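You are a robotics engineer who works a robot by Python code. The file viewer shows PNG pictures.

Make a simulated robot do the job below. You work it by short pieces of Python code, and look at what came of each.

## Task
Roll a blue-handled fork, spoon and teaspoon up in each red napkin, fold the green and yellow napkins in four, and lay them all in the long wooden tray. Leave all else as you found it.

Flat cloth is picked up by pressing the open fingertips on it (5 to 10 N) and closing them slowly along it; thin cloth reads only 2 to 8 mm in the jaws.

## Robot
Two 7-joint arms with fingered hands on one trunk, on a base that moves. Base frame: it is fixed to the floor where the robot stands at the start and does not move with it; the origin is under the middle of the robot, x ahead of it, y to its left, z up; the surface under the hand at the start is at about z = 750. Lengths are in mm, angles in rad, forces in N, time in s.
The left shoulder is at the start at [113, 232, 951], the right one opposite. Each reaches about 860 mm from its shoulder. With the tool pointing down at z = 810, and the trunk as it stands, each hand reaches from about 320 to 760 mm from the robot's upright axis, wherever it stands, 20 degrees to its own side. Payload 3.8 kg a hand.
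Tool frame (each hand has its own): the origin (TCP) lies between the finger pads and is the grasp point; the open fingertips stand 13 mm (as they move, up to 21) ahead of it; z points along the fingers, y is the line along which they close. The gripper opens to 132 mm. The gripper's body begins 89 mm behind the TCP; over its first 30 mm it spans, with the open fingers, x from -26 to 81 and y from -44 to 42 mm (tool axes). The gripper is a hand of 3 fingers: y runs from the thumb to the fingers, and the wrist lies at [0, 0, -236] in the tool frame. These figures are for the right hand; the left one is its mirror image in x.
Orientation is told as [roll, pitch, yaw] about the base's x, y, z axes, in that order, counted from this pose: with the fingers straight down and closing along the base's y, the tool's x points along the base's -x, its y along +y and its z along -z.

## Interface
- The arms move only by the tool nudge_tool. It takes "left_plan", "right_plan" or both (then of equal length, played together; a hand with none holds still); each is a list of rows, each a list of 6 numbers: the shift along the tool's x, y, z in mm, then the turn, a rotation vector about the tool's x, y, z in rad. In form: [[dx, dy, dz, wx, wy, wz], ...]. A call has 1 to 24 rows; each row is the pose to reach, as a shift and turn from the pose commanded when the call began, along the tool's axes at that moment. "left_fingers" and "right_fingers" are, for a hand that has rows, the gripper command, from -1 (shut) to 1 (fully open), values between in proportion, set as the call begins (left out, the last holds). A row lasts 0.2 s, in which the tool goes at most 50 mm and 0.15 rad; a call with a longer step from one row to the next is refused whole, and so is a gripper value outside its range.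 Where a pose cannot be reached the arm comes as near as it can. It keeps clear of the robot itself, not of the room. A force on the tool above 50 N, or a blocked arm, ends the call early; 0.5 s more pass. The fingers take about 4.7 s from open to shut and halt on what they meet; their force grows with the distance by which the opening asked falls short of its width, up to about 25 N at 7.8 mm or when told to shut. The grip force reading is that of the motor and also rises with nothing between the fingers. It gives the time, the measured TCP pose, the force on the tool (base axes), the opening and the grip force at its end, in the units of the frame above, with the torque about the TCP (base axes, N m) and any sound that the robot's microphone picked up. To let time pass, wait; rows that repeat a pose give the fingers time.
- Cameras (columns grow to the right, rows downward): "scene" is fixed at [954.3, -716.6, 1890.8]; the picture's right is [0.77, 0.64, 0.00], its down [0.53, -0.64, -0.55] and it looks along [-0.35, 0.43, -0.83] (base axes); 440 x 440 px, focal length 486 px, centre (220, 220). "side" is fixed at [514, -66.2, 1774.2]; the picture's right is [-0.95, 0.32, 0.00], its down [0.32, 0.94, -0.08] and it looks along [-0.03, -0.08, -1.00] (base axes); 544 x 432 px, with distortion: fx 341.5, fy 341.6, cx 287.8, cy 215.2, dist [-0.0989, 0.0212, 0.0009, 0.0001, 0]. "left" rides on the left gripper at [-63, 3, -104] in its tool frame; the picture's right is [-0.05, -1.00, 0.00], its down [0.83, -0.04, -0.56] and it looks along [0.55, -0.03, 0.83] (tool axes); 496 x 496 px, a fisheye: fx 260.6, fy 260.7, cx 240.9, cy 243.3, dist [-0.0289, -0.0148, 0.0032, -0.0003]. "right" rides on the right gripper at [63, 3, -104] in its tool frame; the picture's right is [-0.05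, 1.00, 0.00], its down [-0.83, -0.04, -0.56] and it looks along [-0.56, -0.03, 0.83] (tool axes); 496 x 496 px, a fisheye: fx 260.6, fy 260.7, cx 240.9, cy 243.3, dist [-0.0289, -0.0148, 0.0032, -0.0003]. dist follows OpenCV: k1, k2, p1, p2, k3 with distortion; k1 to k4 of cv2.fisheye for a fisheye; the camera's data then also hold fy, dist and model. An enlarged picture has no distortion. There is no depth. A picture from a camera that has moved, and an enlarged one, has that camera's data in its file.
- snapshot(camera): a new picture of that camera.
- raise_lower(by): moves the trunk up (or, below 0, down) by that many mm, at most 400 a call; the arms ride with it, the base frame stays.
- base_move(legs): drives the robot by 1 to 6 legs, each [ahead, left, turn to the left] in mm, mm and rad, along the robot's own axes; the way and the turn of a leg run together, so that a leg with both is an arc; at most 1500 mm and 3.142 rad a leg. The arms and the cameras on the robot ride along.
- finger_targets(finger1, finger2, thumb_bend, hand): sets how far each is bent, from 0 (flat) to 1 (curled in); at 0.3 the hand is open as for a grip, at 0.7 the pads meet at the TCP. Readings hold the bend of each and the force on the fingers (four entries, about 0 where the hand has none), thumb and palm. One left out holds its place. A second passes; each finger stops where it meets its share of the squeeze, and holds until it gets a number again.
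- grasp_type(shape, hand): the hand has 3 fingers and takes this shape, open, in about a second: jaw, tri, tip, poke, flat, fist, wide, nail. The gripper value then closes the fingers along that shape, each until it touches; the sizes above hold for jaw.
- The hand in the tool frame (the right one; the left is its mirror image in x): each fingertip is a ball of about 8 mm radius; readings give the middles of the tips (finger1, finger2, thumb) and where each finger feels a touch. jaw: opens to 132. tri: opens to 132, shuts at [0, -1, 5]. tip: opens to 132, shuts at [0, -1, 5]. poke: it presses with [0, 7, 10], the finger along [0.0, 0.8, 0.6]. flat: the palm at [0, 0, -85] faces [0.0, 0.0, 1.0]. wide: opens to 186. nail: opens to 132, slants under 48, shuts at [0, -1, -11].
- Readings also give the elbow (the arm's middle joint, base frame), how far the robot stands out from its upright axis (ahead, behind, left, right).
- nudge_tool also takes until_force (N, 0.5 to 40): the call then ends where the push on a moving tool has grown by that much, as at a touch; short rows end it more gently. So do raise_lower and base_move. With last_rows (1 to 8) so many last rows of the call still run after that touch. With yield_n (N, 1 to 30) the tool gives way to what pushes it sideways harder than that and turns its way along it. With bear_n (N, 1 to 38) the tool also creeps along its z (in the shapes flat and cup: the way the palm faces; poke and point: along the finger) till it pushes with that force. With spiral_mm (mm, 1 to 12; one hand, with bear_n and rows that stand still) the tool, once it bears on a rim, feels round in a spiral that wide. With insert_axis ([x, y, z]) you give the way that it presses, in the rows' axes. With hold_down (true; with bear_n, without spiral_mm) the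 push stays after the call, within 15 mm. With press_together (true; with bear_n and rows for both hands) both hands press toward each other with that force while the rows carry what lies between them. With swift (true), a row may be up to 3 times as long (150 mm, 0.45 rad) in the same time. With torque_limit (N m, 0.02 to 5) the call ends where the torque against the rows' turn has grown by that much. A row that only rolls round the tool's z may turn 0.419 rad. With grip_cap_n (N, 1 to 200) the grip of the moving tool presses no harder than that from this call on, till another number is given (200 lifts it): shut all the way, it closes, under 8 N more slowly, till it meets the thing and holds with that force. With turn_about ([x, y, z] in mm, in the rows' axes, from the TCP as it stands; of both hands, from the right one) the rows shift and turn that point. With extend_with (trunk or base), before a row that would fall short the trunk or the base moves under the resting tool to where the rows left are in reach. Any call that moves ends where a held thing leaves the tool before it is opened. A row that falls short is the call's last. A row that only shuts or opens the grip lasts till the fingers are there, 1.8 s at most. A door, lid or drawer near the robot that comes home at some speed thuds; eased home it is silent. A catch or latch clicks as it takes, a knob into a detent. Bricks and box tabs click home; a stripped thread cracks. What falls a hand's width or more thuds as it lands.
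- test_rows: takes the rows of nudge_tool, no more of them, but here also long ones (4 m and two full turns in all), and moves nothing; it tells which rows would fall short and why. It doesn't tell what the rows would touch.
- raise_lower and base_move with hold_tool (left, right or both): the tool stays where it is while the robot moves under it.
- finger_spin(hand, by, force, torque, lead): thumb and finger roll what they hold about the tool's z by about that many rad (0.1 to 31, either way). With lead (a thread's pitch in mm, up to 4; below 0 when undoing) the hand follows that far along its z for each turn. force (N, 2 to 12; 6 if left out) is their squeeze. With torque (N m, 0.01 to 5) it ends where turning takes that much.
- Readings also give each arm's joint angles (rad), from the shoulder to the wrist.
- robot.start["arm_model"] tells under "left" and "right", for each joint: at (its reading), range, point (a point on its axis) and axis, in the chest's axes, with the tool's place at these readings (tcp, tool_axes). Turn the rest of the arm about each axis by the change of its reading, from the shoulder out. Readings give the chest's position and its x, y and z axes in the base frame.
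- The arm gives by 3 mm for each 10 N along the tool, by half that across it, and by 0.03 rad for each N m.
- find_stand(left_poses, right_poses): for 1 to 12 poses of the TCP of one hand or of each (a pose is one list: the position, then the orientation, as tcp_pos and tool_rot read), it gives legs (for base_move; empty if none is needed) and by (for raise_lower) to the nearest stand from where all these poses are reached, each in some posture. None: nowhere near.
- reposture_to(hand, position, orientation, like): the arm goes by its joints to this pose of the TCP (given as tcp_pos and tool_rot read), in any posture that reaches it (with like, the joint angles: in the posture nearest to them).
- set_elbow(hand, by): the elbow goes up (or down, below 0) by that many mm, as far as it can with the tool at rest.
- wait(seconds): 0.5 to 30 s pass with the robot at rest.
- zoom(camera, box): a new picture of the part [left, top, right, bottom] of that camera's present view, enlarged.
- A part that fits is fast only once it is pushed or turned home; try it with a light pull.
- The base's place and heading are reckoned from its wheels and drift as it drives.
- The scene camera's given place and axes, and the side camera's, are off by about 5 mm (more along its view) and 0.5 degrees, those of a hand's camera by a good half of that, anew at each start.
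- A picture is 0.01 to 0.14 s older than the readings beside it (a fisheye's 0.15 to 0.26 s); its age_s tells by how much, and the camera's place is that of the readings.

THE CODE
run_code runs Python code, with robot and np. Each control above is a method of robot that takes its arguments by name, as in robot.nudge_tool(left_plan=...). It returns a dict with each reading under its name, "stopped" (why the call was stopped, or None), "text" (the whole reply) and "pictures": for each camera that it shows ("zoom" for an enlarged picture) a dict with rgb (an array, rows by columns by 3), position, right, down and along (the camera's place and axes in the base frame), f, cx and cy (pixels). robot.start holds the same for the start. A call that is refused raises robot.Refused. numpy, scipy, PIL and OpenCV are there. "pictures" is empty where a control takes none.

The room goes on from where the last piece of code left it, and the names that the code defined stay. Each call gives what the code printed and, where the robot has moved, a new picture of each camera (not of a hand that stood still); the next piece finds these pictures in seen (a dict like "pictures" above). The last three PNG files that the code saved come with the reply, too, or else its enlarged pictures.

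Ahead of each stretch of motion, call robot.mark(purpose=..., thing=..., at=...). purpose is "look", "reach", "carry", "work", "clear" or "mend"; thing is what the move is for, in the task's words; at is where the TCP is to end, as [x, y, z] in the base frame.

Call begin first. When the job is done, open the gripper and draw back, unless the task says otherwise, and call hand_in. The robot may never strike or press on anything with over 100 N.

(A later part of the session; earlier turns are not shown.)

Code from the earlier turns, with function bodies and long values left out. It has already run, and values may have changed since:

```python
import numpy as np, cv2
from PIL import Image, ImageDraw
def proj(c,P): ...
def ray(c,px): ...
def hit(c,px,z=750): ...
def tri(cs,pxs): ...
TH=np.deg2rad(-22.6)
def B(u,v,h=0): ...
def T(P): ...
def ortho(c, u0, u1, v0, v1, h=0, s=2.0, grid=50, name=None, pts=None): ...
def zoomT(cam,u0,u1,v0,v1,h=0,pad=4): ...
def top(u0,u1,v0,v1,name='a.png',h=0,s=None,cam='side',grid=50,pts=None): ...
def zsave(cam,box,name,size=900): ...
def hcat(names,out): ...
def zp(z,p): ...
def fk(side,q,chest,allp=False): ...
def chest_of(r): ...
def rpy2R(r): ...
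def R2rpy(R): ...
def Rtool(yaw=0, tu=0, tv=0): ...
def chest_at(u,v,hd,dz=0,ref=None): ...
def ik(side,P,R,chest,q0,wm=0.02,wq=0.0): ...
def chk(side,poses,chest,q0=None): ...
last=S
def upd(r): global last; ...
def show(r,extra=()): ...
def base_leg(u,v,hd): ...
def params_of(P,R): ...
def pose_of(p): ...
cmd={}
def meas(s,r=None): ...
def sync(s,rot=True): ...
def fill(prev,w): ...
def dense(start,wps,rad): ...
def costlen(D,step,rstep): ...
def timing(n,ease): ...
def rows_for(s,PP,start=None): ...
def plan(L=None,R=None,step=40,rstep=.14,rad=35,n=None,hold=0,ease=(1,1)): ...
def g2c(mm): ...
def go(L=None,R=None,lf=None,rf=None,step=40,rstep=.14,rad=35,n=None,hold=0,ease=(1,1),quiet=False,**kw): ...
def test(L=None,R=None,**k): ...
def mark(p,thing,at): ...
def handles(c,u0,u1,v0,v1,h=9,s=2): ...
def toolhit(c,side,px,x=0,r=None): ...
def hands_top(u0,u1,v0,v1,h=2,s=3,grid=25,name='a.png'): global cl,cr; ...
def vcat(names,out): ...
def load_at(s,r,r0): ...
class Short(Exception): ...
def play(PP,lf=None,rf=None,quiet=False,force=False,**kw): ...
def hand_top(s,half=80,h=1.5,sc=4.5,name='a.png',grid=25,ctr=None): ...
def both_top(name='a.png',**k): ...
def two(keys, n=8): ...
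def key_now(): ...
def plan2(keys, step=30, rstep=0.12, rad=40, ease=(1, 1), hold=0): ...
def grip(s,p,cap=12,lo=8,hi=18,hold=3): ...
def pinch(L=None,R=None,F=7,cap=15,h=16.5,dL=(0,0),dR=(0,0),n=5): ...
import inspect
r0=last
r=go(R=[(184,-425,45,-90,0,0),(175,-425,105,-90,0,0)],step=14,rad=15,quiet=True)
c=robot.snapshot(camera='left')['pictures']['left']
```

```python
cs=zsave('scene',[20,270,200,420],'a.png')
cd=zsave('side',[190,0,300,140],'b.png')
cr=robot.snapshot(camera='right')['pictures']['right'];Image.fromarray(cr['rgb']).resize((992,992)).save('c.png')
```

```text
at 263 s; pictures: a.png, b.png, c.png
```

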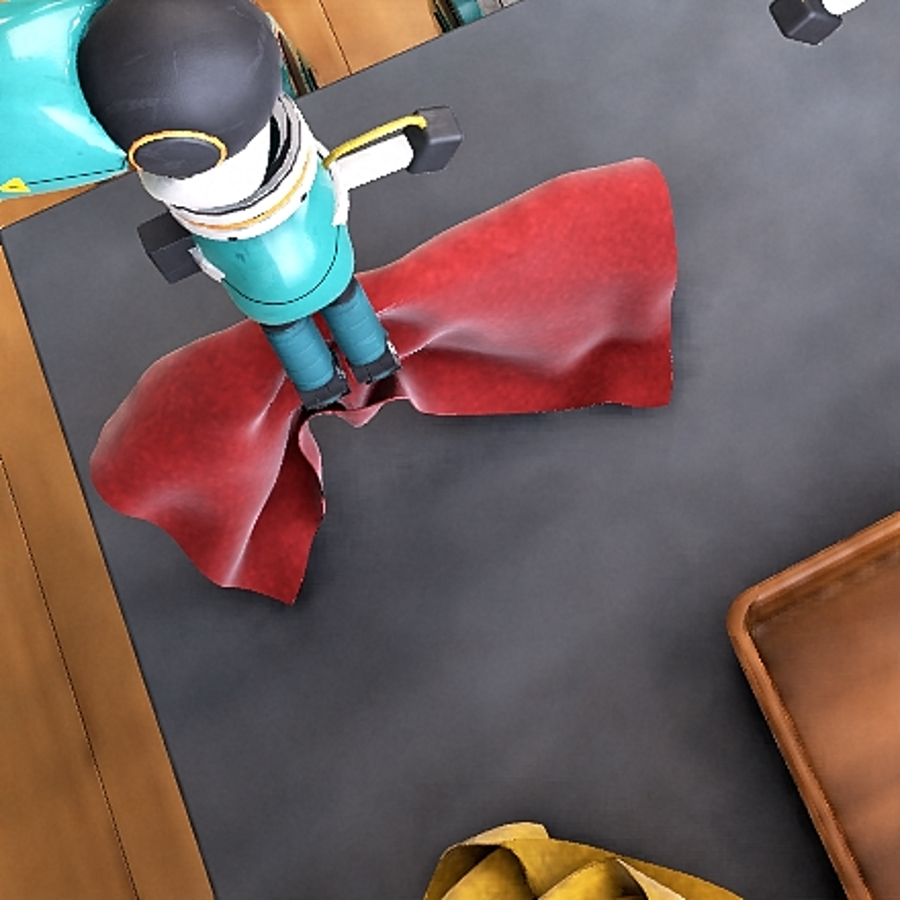

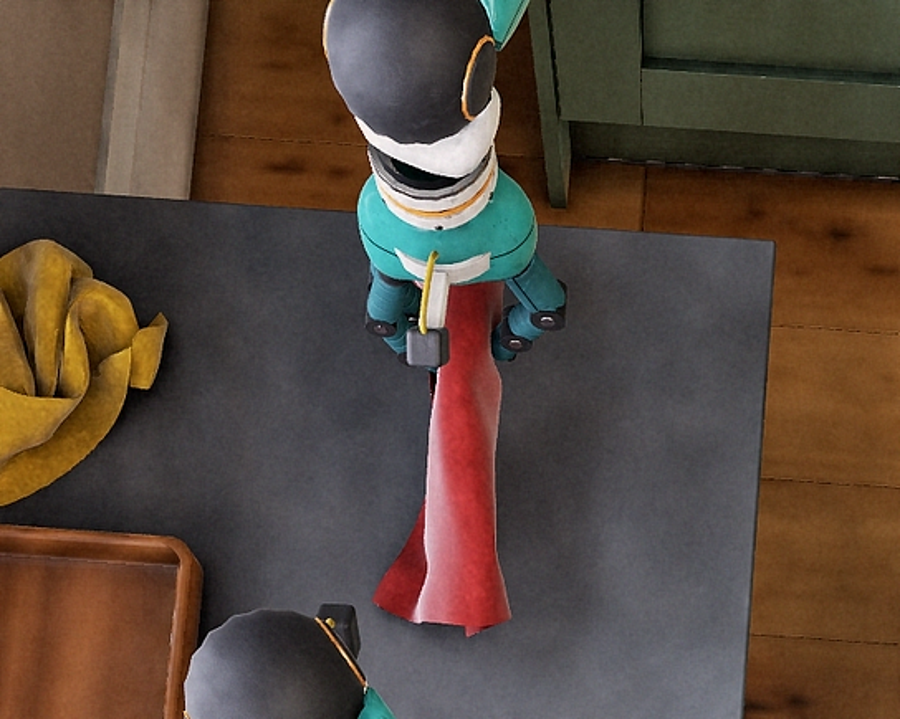

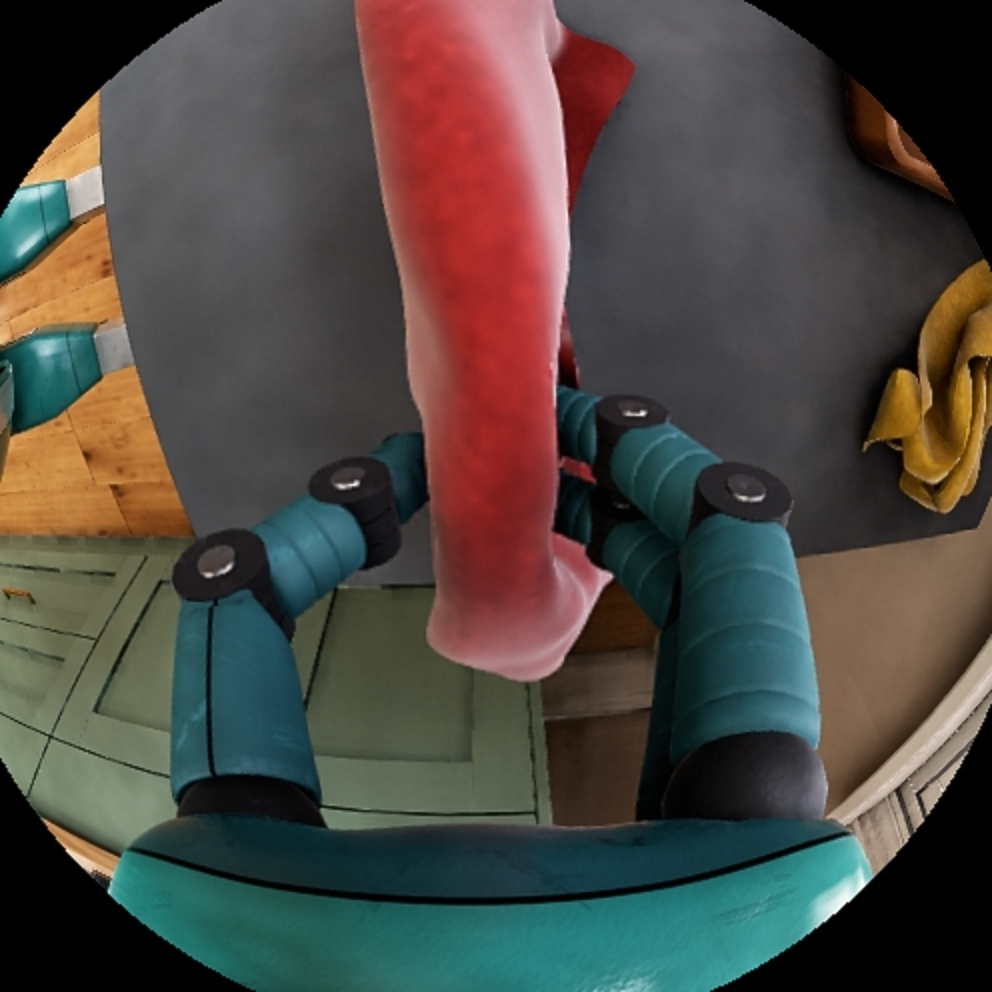

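```python
P,e=tri([cs,cd,cr],[np.array([670,403])/cs['k'],np.array([374,600])/cd['k'],np.array([633,68])/2]);print(T(P),e)
for px in [(292,603),(640,160),(90,465),(360,425)]:
    for h in (2,30,60,100): print(px,h,T(hit(cs,np.array(px)/cs['k'],750+h)))
```

```text
[ 238.1 -311.1    6.8] [3.037521273951031, 0.9033456827233093, 3.400946822197415]
(292, 603) 2 [ 241.5 -501.6    2. ]
(292, 603) 30 [ 252.3 -498.2   30. ]
(292, 603) 60 [ 263.8 -494.5   60. ]
(292, 603) 100 [ 279.3 -489.6  100. ]
(640, 160) 2 [ 108.7 -269.5    2. ]
(640, 160) 30 [ 122.7 -271.8   30. ]
(640, 160) 60 [ 137.8 -274.2   60. ]
(640, 160) 100 [ 157.9 -277.5  100. ]
(90, 465) 2 [ 133.5 -565.8    2. ]
(90, 465) 30 [ 146.9 -560.8   30. ]
(90, 465) 60 [ 161.3 -555.4   60. ]
(90, 465) 100 [ 180.5 -548.3  100. ]
(360, 425) 2 [ 175.2 -444.8    2. ]
(360, 425) 30 [ 187.6 -442.8   30. ]
(360, 425) 60 [ 200.9 -440.6   60. ]
(360, 425) 100 [ 218.7 -437.7  100. ]
at 263 s; pictures: none, as the robot has not moved
```

```python
mark('work','red napkin: roll up',(292,-425,17))
r=go(R=[(190,-425,138,-90,0,0),(215,-425,120,-90,0,0),(275,-425,50,-90,0,0),(292,-425,19,-90,0,0)],step=17,rad=18,quiet=True)
print(meas('right'),r['right_opening'],r['right_grasp_force'],r['right_wrist_force'],r['right_finger forces'])
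top(100,400,-600,-220,'a.png',h=5,cam='scene')
top(100,400,-600,-220,'b.png',h=5,cam='side')
```

```text
OFF right [ 1.  -1.5  8.1 -0.2 -1.1 -0.6]
[ 293.  -426.5   27.1  -90.2   -1.1   -0.6] 21.1 4.6 [-2.9, 0.5, 10.9] [0.0, 0.0, 0.0, 0.0, 5.1, 0.1]
at 267 s; pictures: scene, right, side, a.png, b.png
```

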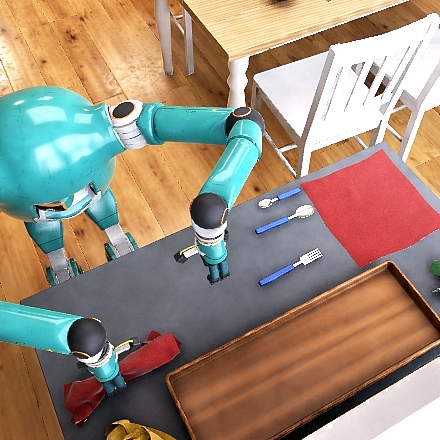

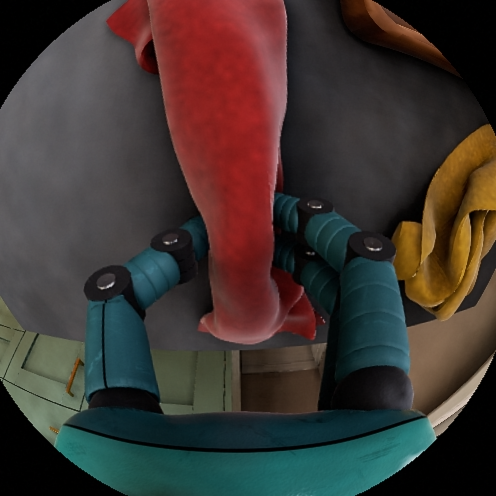

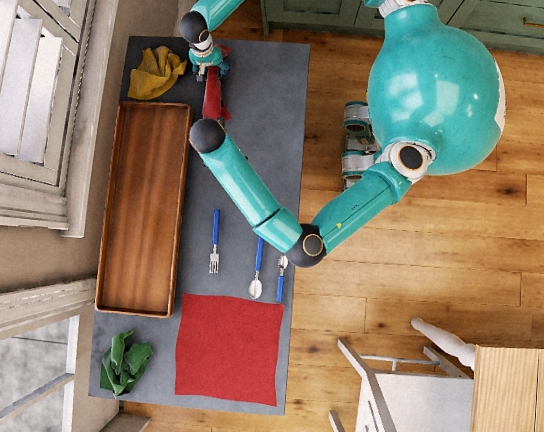

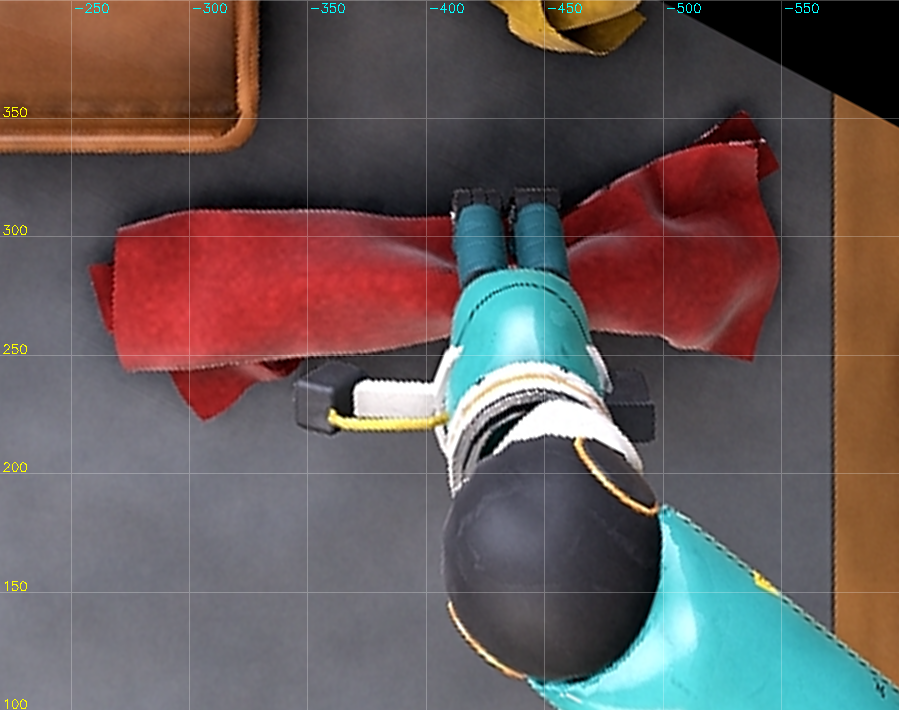

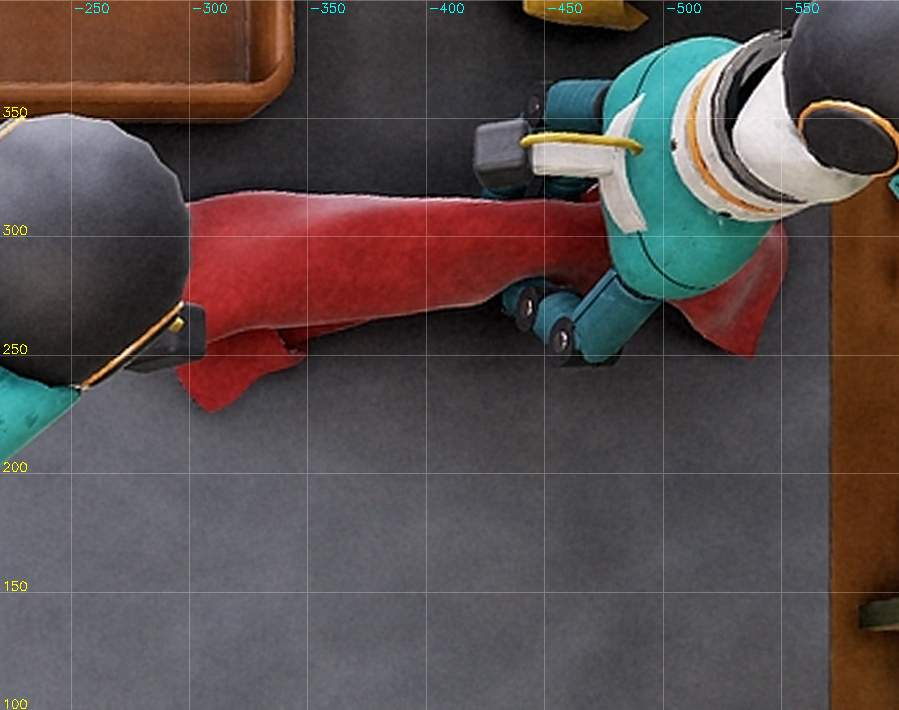

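```python
mark('clear','red napkin roll',(285,-425,110))
r=go(R=[(292,-425,27,-90,0,0)],n=1,rf=48,hold=3,quiet=True)
r=go(R=[(292,-425,60,-90,0,0),(275,-425,115,-90,0,0)],step=25,rad=18,quiet=True)
print(meas('right'),r['right_opening'],r['right_wrist_force'])
top(150,400,-600,-220,'a.png',h=10,cam='scene')
top(150,400,-600,-220,'b.png',h=10,cam='side')
cr=robot.snapshot(camera='right')['pictures']['right'];Image.fromarray(cr['rgb']).resize((992,992)).save('c.png')
```

```text
[ 275.  -428.1  116.6  -90.2   -0.5   -0.4] 48.5 [0.2, -0.3, -1.0]
at 269 s; pictures: scene, right, side, a.png, b.png, c.png
```

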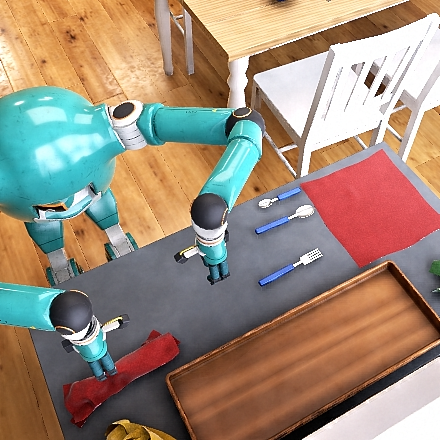

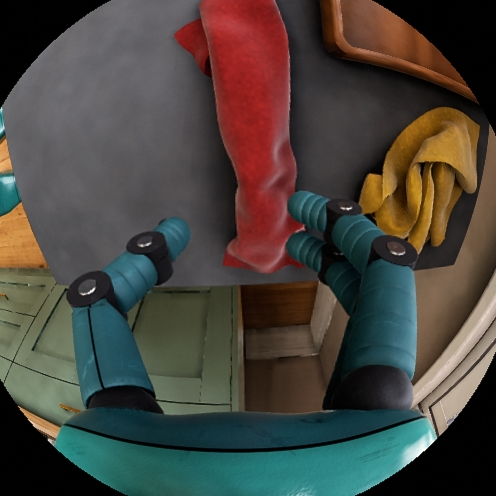

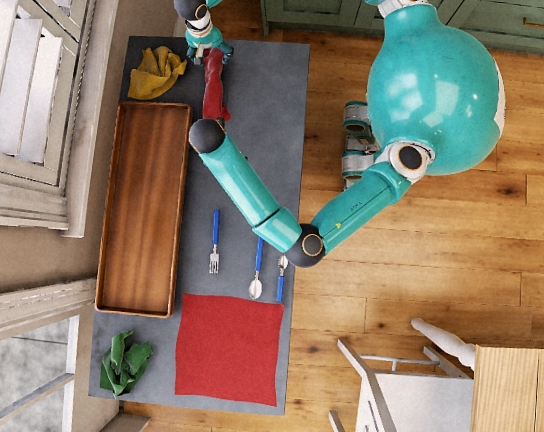

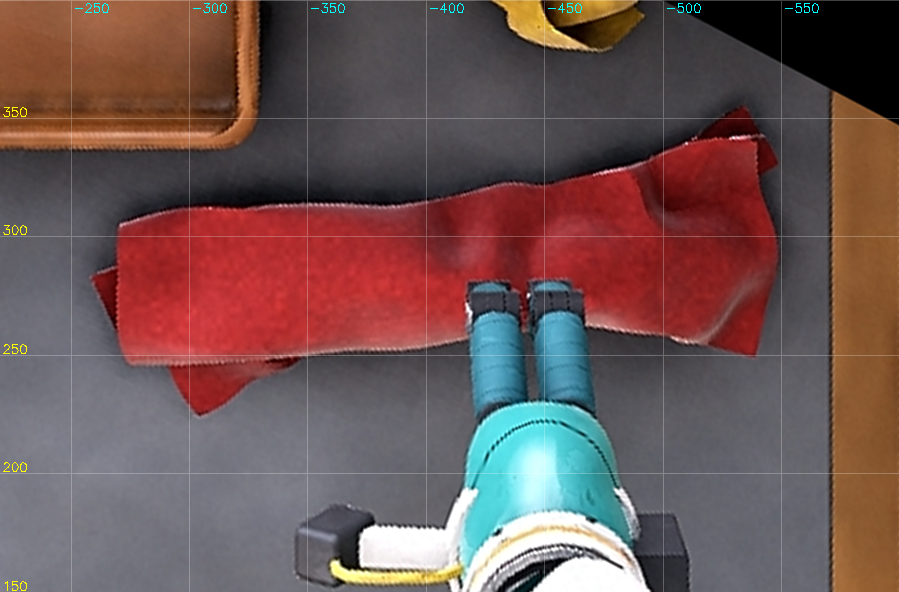

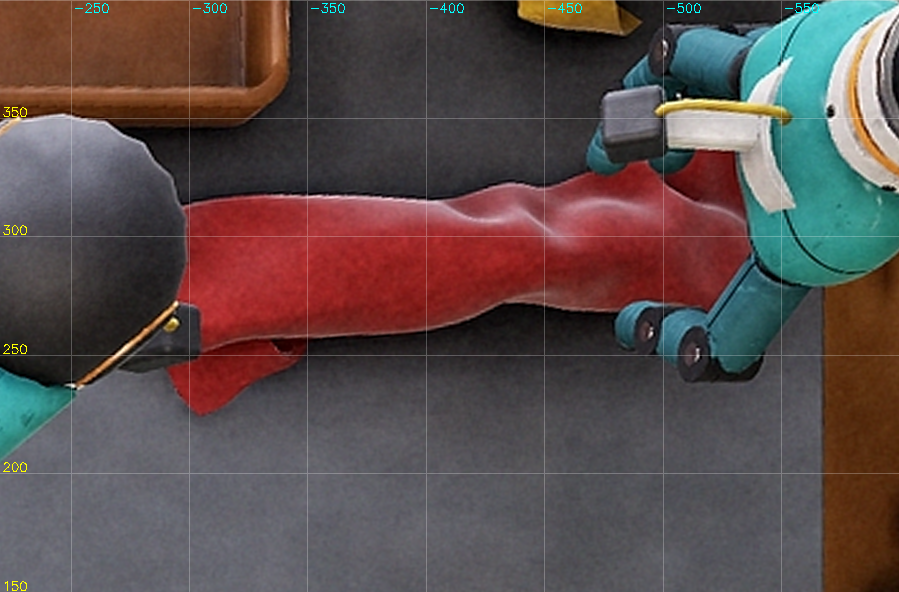

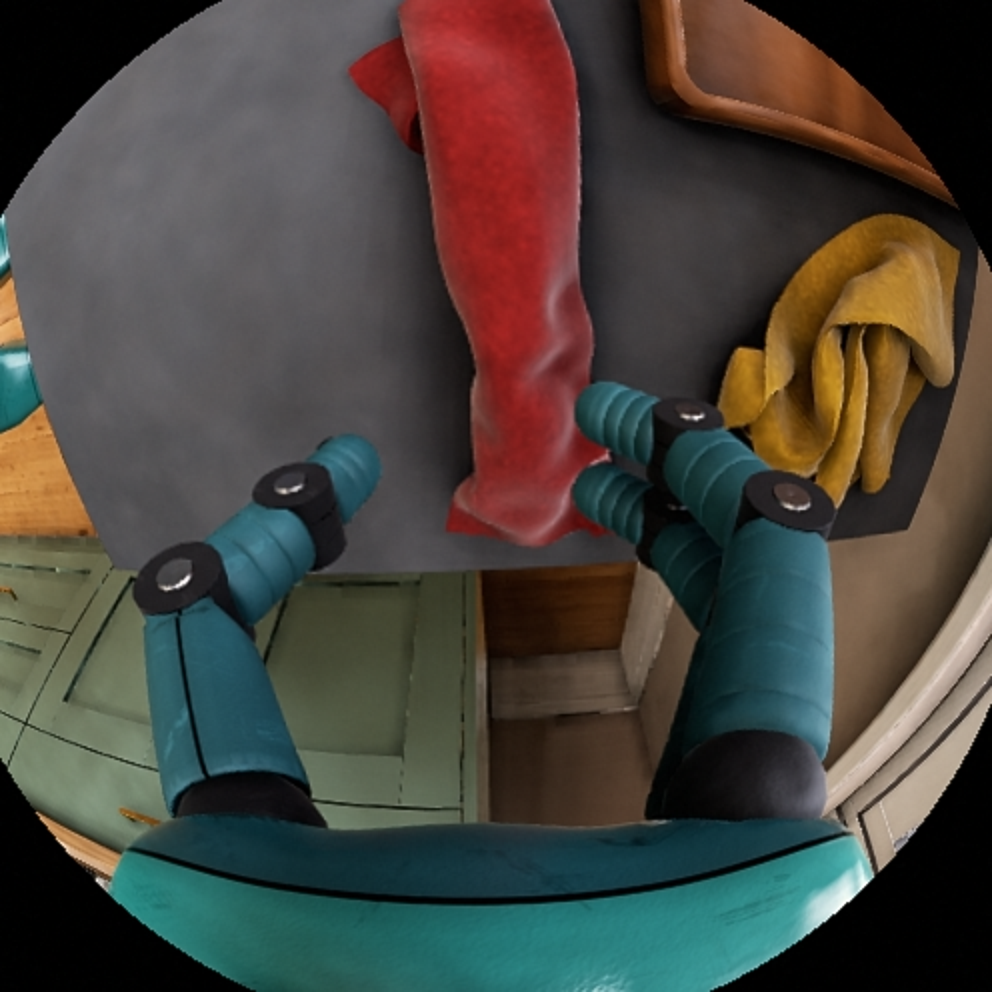

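```python
import linecache
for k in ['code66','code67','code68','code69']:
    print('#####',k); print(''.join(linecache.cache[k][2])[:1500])
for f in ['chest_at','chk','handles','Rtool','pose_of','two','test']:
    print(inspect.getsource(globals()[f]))
print({k:last[k] for k in last if k.startswith(('trunk','stands','chest','robot x')) or 'elbow' in k or 'joint' in k})
for z in (1500,1800,2000):
    print(z,robot.find_stand(right_poses=[list(B(0,-600,z-750))+[0,-1.5,TH]])['text'])
top(-700,100,-100,950,'a.png',h=200,cam='side')
```

```text
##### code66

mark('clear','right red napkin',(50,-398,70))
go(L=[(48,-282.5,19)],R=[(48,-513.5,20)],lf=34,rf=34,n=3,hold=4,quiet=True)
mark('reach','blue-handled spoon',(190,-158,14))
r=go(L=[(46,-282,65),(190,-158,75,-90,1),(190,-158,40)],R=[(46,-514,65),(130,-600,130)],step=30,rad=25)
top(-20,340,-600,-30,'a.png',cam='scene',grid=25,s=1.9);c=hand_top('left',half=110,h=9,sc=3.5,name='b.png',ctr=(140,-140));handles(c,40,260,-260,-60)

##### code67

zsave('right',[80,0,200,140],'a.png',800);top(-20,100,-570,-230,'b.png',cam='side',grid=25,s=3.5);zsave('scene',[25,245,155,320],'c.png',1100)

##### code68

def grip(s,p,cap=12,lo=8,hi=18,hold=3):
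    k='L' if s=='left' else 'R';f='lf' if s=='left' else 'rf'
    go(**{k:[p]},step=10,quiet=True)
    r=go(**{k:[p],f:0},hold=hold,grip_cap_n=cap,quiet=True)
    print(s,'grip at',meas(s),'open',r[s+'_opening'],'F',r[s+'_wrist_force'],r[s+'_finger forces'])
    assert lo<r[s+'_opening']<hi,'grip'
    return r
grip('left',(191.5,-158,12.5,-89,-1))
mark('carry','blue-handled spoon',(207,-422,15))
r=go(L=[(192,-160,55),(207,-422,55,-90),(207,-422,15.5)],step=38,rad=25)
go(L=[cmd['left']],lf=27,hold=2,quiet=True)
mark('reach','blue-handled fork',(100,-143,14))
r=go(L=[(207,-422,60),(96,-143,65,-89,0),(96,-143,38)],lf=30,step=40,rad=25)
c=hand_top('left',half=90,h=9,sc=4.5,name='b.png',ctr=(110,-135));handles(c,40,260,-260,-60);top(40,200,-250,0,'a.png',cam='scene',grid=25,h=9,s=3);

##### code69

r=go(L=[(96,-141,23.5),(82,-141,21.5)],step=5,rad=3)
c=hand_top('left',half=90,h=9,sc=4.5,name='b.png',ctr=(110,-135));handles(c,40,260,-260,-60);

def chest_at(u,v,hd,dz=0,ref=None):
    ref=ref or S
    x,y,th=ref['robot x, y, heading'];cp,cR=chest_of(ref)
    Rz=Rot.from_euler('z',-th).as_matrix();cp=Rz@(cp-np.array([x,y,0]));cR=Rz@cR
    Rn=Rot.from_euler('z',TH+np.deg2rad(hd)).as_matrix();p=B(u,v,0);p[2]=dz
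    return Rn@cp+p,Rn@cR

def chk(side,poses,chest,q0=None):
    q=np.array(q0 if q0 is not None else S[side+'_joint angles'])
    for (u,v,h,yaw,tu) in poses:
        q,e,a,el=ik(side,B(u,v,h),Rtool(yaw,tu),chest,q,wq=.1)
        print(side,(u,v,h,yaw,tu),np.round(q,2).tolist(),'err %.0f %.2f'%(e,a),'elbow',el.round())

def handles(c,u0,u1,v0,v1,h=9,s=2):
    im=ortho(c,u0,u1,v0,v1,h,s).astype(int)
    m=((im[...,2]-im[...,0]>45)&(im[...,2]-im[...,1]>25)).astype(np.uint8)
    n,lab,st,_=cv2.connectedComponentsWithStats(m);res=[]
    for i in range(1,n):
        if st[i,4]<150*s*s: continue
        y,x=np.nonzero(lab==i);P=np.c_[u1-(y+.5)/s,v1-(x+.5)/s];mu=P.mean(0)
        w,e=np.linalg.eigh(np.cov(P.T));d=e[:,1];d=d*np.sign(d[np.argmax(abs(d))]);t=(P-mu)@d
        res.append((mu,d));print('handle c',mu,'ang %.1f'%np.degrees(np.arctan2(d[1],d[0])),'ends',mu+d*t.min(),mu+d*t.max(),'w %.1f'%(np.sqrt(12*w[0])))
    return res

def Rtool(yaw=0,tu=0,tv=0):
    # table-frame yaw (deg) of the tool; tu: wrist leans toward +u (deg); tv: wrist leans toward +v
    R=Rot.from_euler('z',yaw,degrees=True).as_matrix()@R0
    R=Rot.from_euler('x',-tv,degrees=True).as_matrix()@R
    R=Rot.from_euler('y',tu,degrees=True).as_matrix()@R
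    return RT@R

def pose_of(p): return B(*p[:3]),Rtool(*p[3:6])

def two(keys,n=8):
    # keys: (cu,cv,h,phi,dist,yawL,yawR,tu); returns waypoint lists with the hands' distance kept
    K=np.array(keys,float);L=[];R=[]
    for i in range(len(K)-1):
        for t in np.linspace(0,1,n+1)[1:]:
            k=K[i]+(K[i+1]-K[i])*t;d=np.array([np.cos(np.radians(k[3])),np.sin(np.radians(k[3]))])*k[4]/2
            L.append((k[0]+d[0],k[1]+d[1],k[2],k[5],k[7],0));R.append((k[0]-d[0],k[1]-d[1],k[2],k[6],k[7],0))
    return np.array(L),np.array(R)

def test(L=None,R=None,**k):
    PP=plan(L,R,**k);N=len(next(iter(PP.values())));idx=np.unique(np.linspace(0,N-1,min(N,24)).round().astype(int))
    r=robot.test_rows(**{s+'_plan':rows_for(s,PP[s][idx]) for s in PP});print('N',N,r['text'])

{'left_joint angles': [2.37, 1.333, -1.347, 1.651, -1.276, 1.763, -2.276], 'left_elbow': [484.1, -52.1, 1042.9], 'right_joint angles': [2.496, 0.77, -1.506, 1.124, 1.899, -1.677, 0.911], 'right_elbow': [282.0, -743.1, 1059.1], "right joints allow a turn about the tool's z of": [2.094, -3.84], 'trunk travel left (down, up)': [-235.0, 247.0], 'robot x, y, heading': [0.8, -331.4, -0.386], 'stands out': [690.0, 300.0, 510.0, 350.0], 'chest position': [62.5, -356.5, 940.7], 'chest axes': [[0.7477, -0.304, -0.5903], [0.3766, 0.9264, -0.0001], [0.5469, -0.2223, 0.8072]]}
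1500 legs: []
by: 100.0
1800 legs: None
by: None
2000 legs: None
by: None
at 269 s; pictures: scene, side, a.png
```

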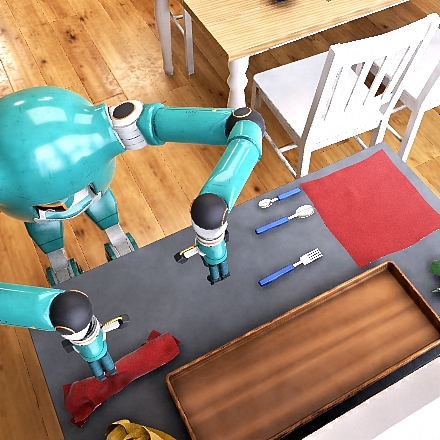

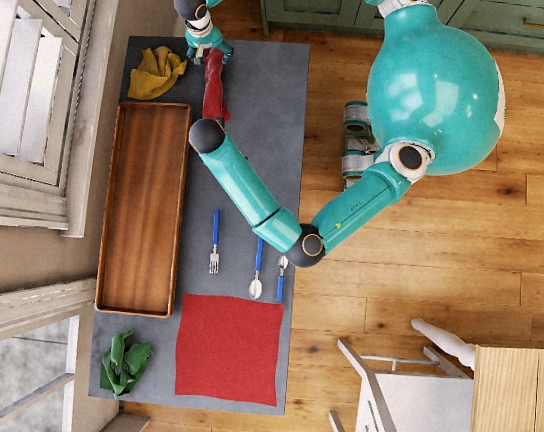

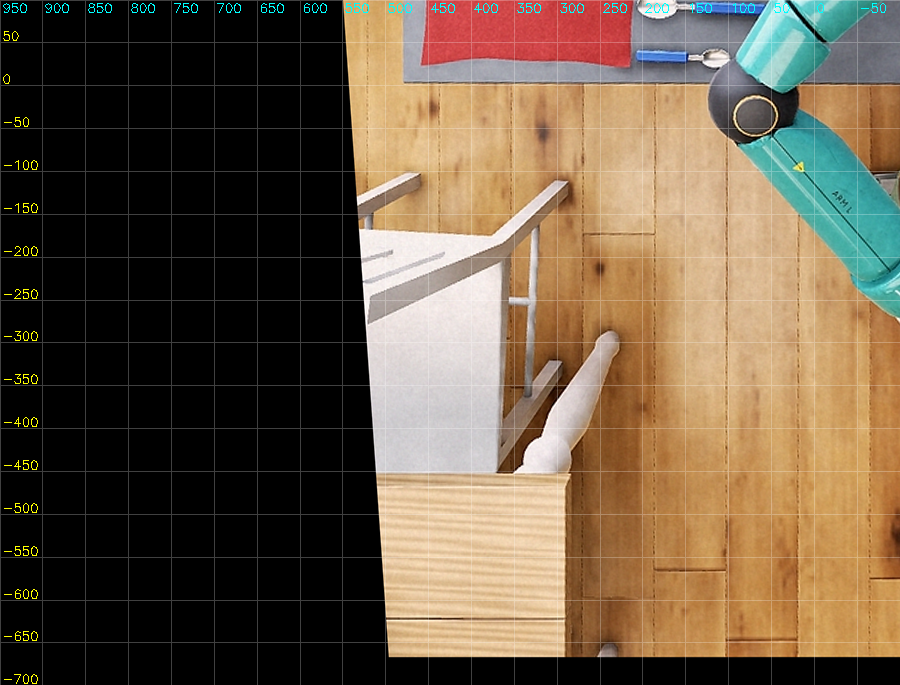

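```python
ch=chest_at(-295,185,3,ref=last)
chk('right',[(106,104,40,-90,0),(106,104,13,-90,0),(234,354,15,-90,0),(241,35,13,-90,0),(217,354,24,-90,-12),(37,203,60,0,0),(37,203,13,88,0),(100,250,60,0,0),(226,362,27,-90,0),(303,272,14,-90,0),(230,272,55,-90,-30),(195,272,36,-90,-50),(48,278,14,-90,0),(200,275,120,-90,6),(300,275,21,-90,18),(210,380,15,-90,0)],ch,last['right_joint angles'])
chk('left',[(250,560,120,-90,0),(305,518,14,-90,0),(230,518,55,-90,-30),(195,518,36,-90,-50),(48,524,14,-90,0),(200,520,120,-90,6),(300,520,21,-90,18),(210,380,15,-90,0),(106,104,13,-90,0),(37,203,60,0,0),(37,203,13,88,0)],ch,last['left_joint angles'])
print([j['range'] for j in robot.start['arm_model']['right']['joints']] if 'joints' in robot.start['arm_model']['right'] else robot.start['arm_model']['right'])
print(base_leg(-295,185,3))
```

```text
right (106, 104, 40, -90, 0) [2.4, 1.17, -1.42, 2.25, 1.88, -1.48, 1.64] err 0 0.00 elbow [  99. -194.  295.]
right (106, 104, 13, -90, 0) [2.33, 1.16, -1.44, 2.27, 1.8, -1.45, 1.66] err 0 0.00 elbow [ 105. -194.  279.]
right (234, 354, 15, -90, 0) [2.42, 0.3, -1.48, 1.04, 1.81, -1.54, 1.3] err 0 0.00 elbow [128.  74. 255.]
right (241, 35, 13, -90, 0) [2.29, 1.25, -1.51, 1.85, 1.79, -1.48, 1.14] err 0 0.00 elbow [  90. -222.  270.]
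right (217, 354, 24, -90, -12) [2.46, 0.36, -1.49, 1.34, 1.63, -1.48, 1.56] err 0 0.00 elbow [130.  58. 273.]
right (37, 203, 60, 0, 0) [2.42, 0.79, -1.26, 2.2, 1.9, -1.55, 0.44] err 0 0.00 elbow [138. -78. 293.]
right (37, 203, 13, 88, 0) [2.33, 0.76, -1.33, 2.24, 1.78, -1.5, -1.07] err 0 0.00 elbow [146. -75. 264.]
right (100, 250, 60, 0, 0) [2.48, 0.7, -1.38, 1.9, 1.89, -1.52, 0.22] err 0 0.00 elbow [137. -47. 303.]
right (226, 362, 27, -90, 0) [2.46, 0.29, -1.51, 1.04, 1.86, -1.53, 1.31] err 0 0.00 elbow [122.  81. 267.]
right (303, 272, 14, -90, 0) [2.39, 0.47, -1.54, 1.03, 1.84, -1.52, 1.1] err 0 0.00 elbow [143.  19. 257.]
right (230, 272, 55, -90, -30) [2.48, 0.63, -1.5, 1.83, 1.35, -1.52, 1.81] err 0 0.00 elbow [138. -23. 299.]
right (195, 272, 36, -90, -50) [2.54, 0.49, -1.68, 2.09, 1.03, -1.67, 2.24] err 0 0.00 elbow [130.  22. 304.]
right (48, 278, 14, -90, 0) [2.39, 0.55, -1.36, 1.98, 1.77, -1.49, 2.0] err 0 0.00 elbow [145.  -4. 267.]
right (200, 275, 120, -90, 6) [2.53, 0.58, -1.4, 1.31, 2.02, -1.7, 1.36] err 0 0.00 elbow [131.  -6. 314.]
right (300, 275, 21, -90, 18) [2.37, 0.13, -1.53, 0.2, 2.0, -1.87, 0.66] err 4 0.01 elbow [111. 120. 223.]
right (210, 380, 15, -90, 0) [2.45, 0.23, -1.49, 1.03, 1.83, -1.52, 1.35] err 0 0.00 elbow [118.  95. 258.]
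left (250, 560, 120, -90, 0) [2.41, 1.5, -1.49, 1.52, -1.28, 1.75, -2.63] err 0 0.00 elbow [-18. 677. 296.]
left (305, 518, 14, -90, 0) [2.23, 1.31, -1.53, 1.42, -1.35, 1.52, -2.61] err 0 0.00 elbow [ 34. 645. 259.]
left (230, 518, 55, -90, -30) [2.16, 1.81, -1.39, 2.23, -1.74, 1.18, -2.18] err 0 0.00 elbow [-103.  725.  272.]
left (195, 518, 36, -90, -50) [0.52, 2.55, -0.28, 2.5, -2.85, 0.54, -0.88] err 5 0.01 elbow [-136.  626.  421.]
left (48, 524, 14, -90, 0) [0.99, 2.15, -0.31, 2.4, -1.17, 1.25, -2.34] err 0 0.00 elbow [-170.  711.  334.]
left (200, 520, 120, -90, 6) [-0.13, 2.43, 0.85, 1.51, -0.91, 1.59, -2.67] err 0 0.00 elbow [-51. 635. 361.]
left (300, 520, 21, -90, 18) [-0.89, 2.56, 1.57, 1.13, -1.22, 1.72, -2.76] err 43 0.11 elbow [ 20. 621. 255.]
left (210, 380, 15, -90, 0) [-0.79, 2.56, 1.57, 1.74, -1.32, 1.46, -2.16] err 4 0.01 elbow [ 18. 617. 275.]
left (106, 104, 13, -90, 0) [-0.66, 2.56, 1.57, 2.24, -1.3, 1.06, -1.65] err 144 0.33 elbow [ 12. 611. 302.]
left (37, 203, 60, 0, 0) [-0.46, 2.56, 1.57, 2.3, -1.1, 1.23, -0.01] err 67 0.17 elbow [ -4. 604. 338.]
left (37, 203, 13, 88, 0) [-0.61, 2.56, 1.57, 2.35, -1.26, 1.19, 1.57] err 72 0.18 elbow [  9. 609. 310.]
{'at': [2.79288, 1.55526, -1.38754, 2.07939, 2.26753, -1.87379, -0.33458], 'range': [[-1.15192, 2.96706], [-0.40143, 2.56563], [-2.56563, 2.56563], [0.03491, 2.51327], [-2.86234, 2.86234], [-2.00713, 2.00713], [-3.00197, 3.00197]], 'point': [[20.0, -173.9, 0.0], [27.0, -231.2, 37.8], [37.2, -310.7, 91.9], [65.5, -479.4, 242.1], [77.8, -407.0, 309.5], [93.5, -225.3, 397.3], [126.3, -225.1, 353.1]], 'axis': [[0.0, -0.9553, 0.2955], [0.9398, -0.101, -0.3264], [0.106, -0.822, 0.5595], [-0.9833, -0.0028, 0.1821], [0.0777, 0.8976, 0.4338], [0.7573, -0.3362, 0.5599], [0.5957, 0.0043, -0.8032]], 'slides':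 [False, False, False, False, False, False, False], 'tcp': [234.3, -224.3, 207.5], 'tool_axes': [[-0.8032, 0.0083, -0.5956], [0.0041, 1.0, 0.0083], [0.5957, 0.0043, -0.8032]]}
[70.02638020205133, 556.1833442018753, 0.04391546660911139]
at 269 s; pictures: none, as the robot has not moved
```

```python
mark('reach','blue-handled spoon',(106,104,14))
r=upd(robot.base_move(legs=[base_leg(-290,180,3)]));show(r)
sync('left');sync('right');print(cmd)
x,y,th=last['robot x, y, heading'];print(T([x,y,750]),np.degrees(th-TH),last['stands out'],T(last['left_elbow']))
hands_top(0,360,-60,600,h=5,s=1.4,grid=50)
```

```text
t=274.2 stopped: None
  left T [252.5 445.7 122. ] z [0.0, 0.01, -1.0] y [1.0, 0.04, 0.0] F [0.1, 0.4, 1.1] open 21.4 grip 0.0 ff [0.1, 0.1, 0.0, 0.1, 0.0, 0.1]
  right T [339.8 152.3 116.6] z [0.01, 0.01, -1.0] y [1.0, 0.04, 0.01] F [0.4, 0.2, -0.9] open 48.5 grip 0.0 ff [0.0, 0.0, 0.0, 0.1, 0.0, 0.0]
{'left': array([252.5, 445.7, 122. , -87.6,  -0.3,  -0.4]), 'right': array([339.8, 152.3, 116.6, -87.7,  -0.5,  -0.4])}
[-288.4  182.2    0. ] 2.8329560679866033 [690.0, 300.0, 510.0, 350.0] [ 33.6 638.7 292.9]
at 274 s; pictures: scene, right, left, side, a.png
```

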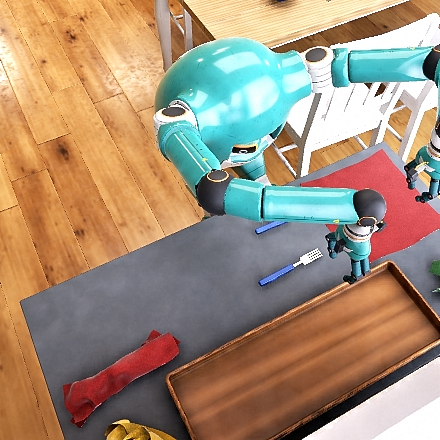

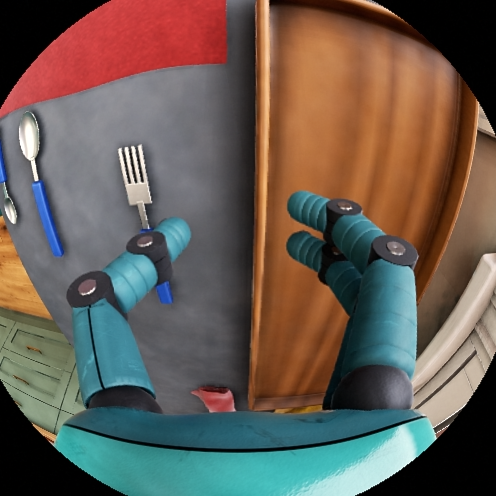

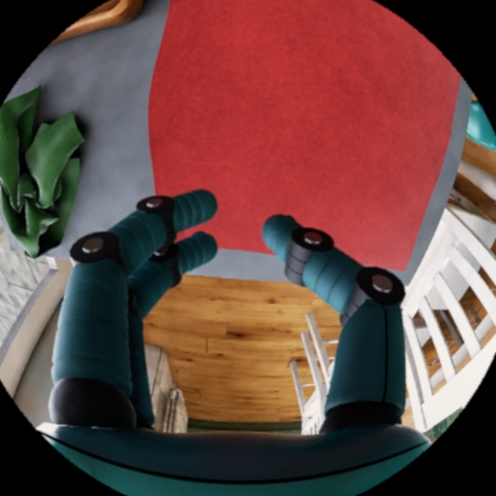

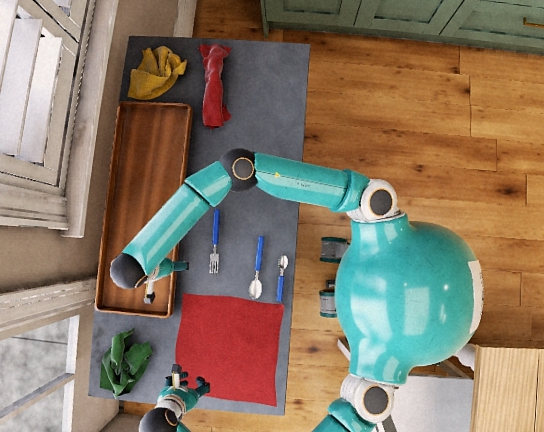

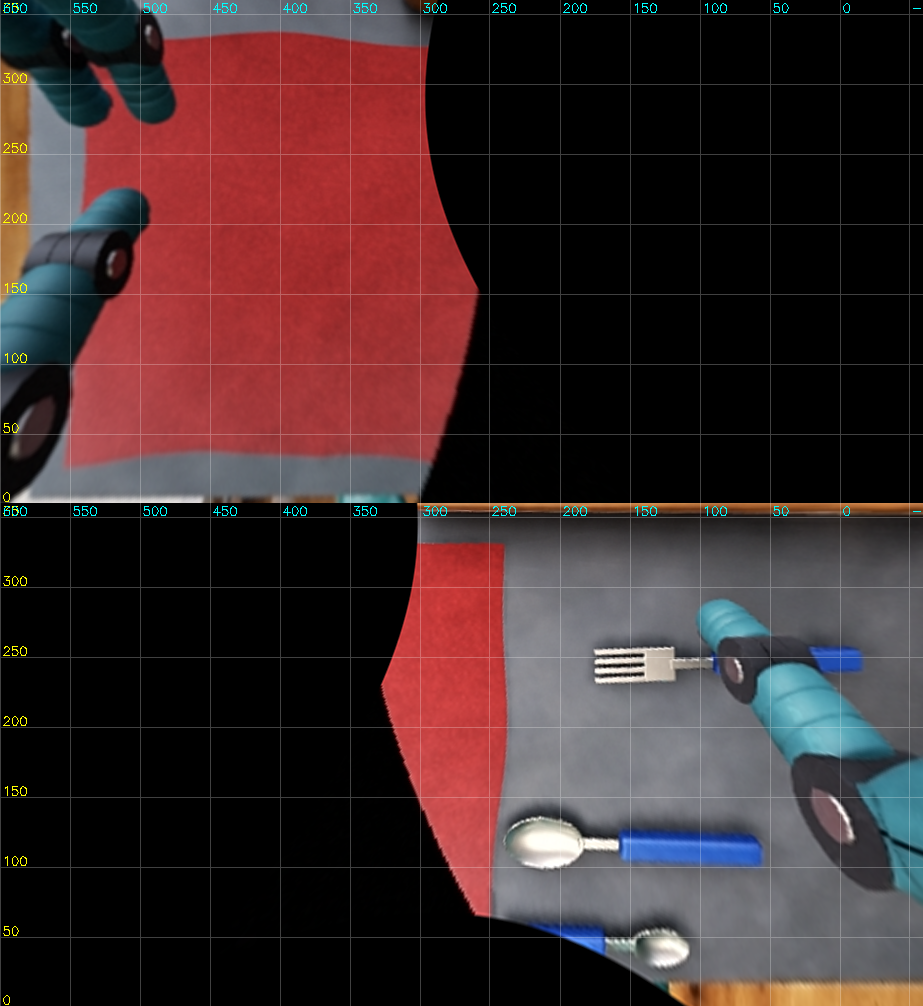

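```python
print(cmd, last['time_s'])
mark('reach','blue-handled spoon',(110,134,14))
r=go(R=[(140,136,85,-92,0,0),(110,134,65,-92,0,0),(110,134,40,-92,0,0)],L=[(285,572,110,-90,0,0)],rf=30,lf=26,step=40,rad=25,quiet=True)
print(meas('right'),meas('left'))
c=hand_top('right',half=110,h=9,sc=4,name='b.png',ctr=(110,150));handles(c,0,300,-40,260)
```

```text
{'left': array([252.5, 445.7, 122. , -87.6,  -0.3,  -0.4]), 'right': array([339.8, 152.3, 116.6, -87.7,  -0.5,  -0.4])} 274.2
[109.7 134.4  39.7 -92.    0.1   0.1] [285.3 572.5 109.6 -90.    0.1   0.1]
handle c [243.2  71.6] ang 101.1 ends [250.1  36.9] [238.3  96.8] w 16.2
handle c [112.8 109.2] ang 87.7 ends [110.8  58.6] [114.9 159.4] w 15.7
handle c [ 46.7 204.2] ang 87.9 ends [ 45.4 168.1] [ 48.  240.3] w 18.3
at 276 s; pictures: scene, right, left, side, b.png
```

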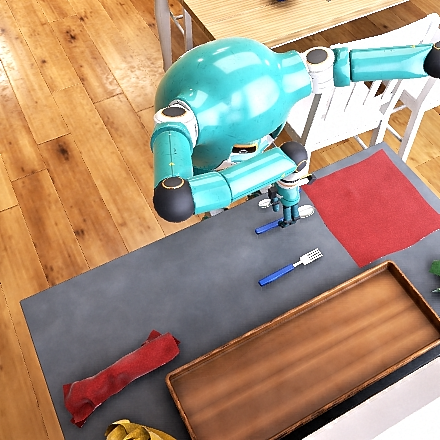

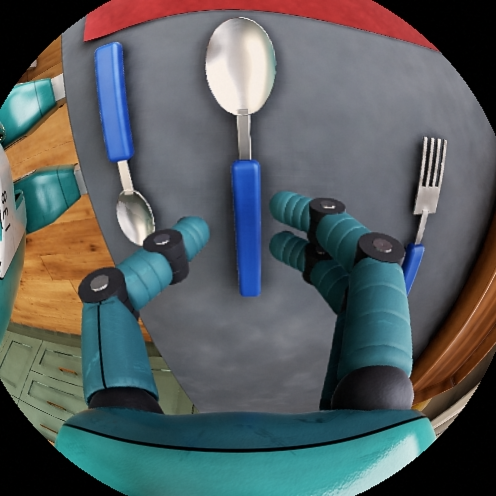

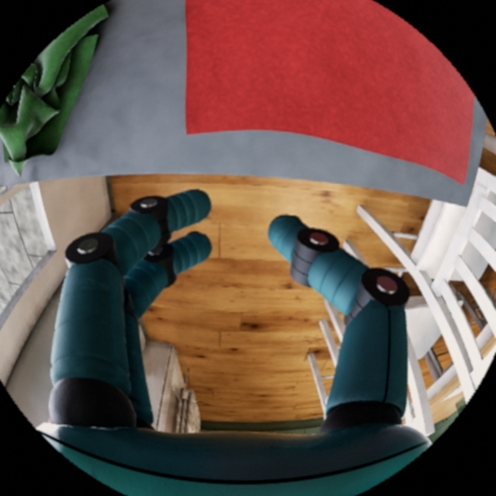

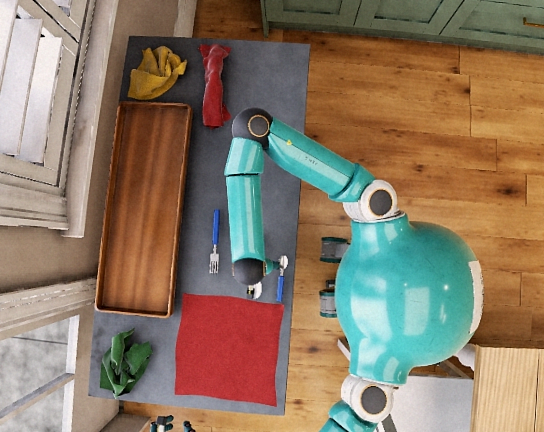

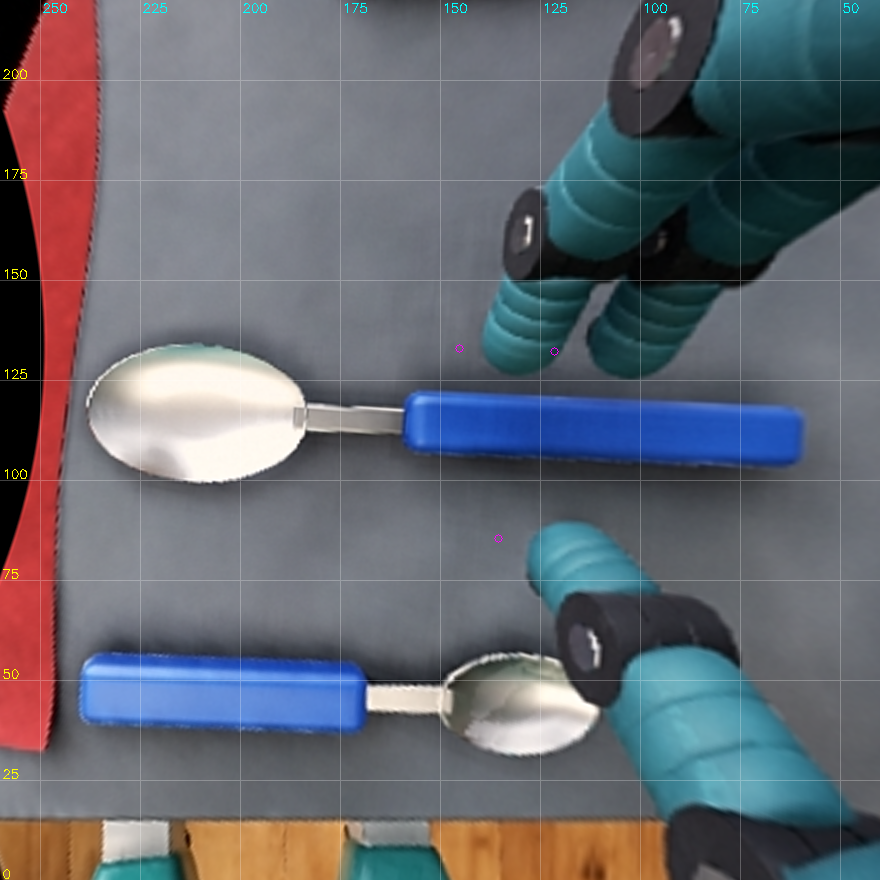

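```python
grip('right',(113.5,134,13,-92.3,0,0))
mark('carry','blue-handled spoon',(234,378,15))
r=go(R=[(114,135,55),(234,378,55,-90),(234,378,15.5)],step=38,rad=25,quiet=True)
print(meas('right'),r['right_opening'],r['right_wrist_force'])
assert r['right_opening']>8
go(R=[cmd['right']],rf=27,hold=2,quiet=True)
mark('reach','blue-handled fork',(245,66,14))
r=go(R=[(234,378,60),(245,66,65,-88,0),(245,66,40)],rf=30,step=42,rad=25,quiet=True)
c=hand_top('right',half=110,h=9,sc=4,name='b.png',ctr=(245,90));handles(c,200,300,-40,160)
top(150,360,220,570,'a.png',cam='scene',grid=25,h=9,s=2.5);
```

```text
right grip at [113.2 135.   14.  -92.4   0.1  -0. ] open 13.7 F [-0.2, 0.1, 2.3] [6.1, 5.6, 0.0, 0.1, 11.7, 0.0]
[233.9 378.5  15.  -90.   -0.    0.2] 13.4 [0.1, -0.1, -1.2]
handle c [248.6  41. ] ang 91.6 ends [250.  -10.3] [247.2  91.7] w 15.5
at 286 s; pictures: scene, right, side, b.png, a.png
```

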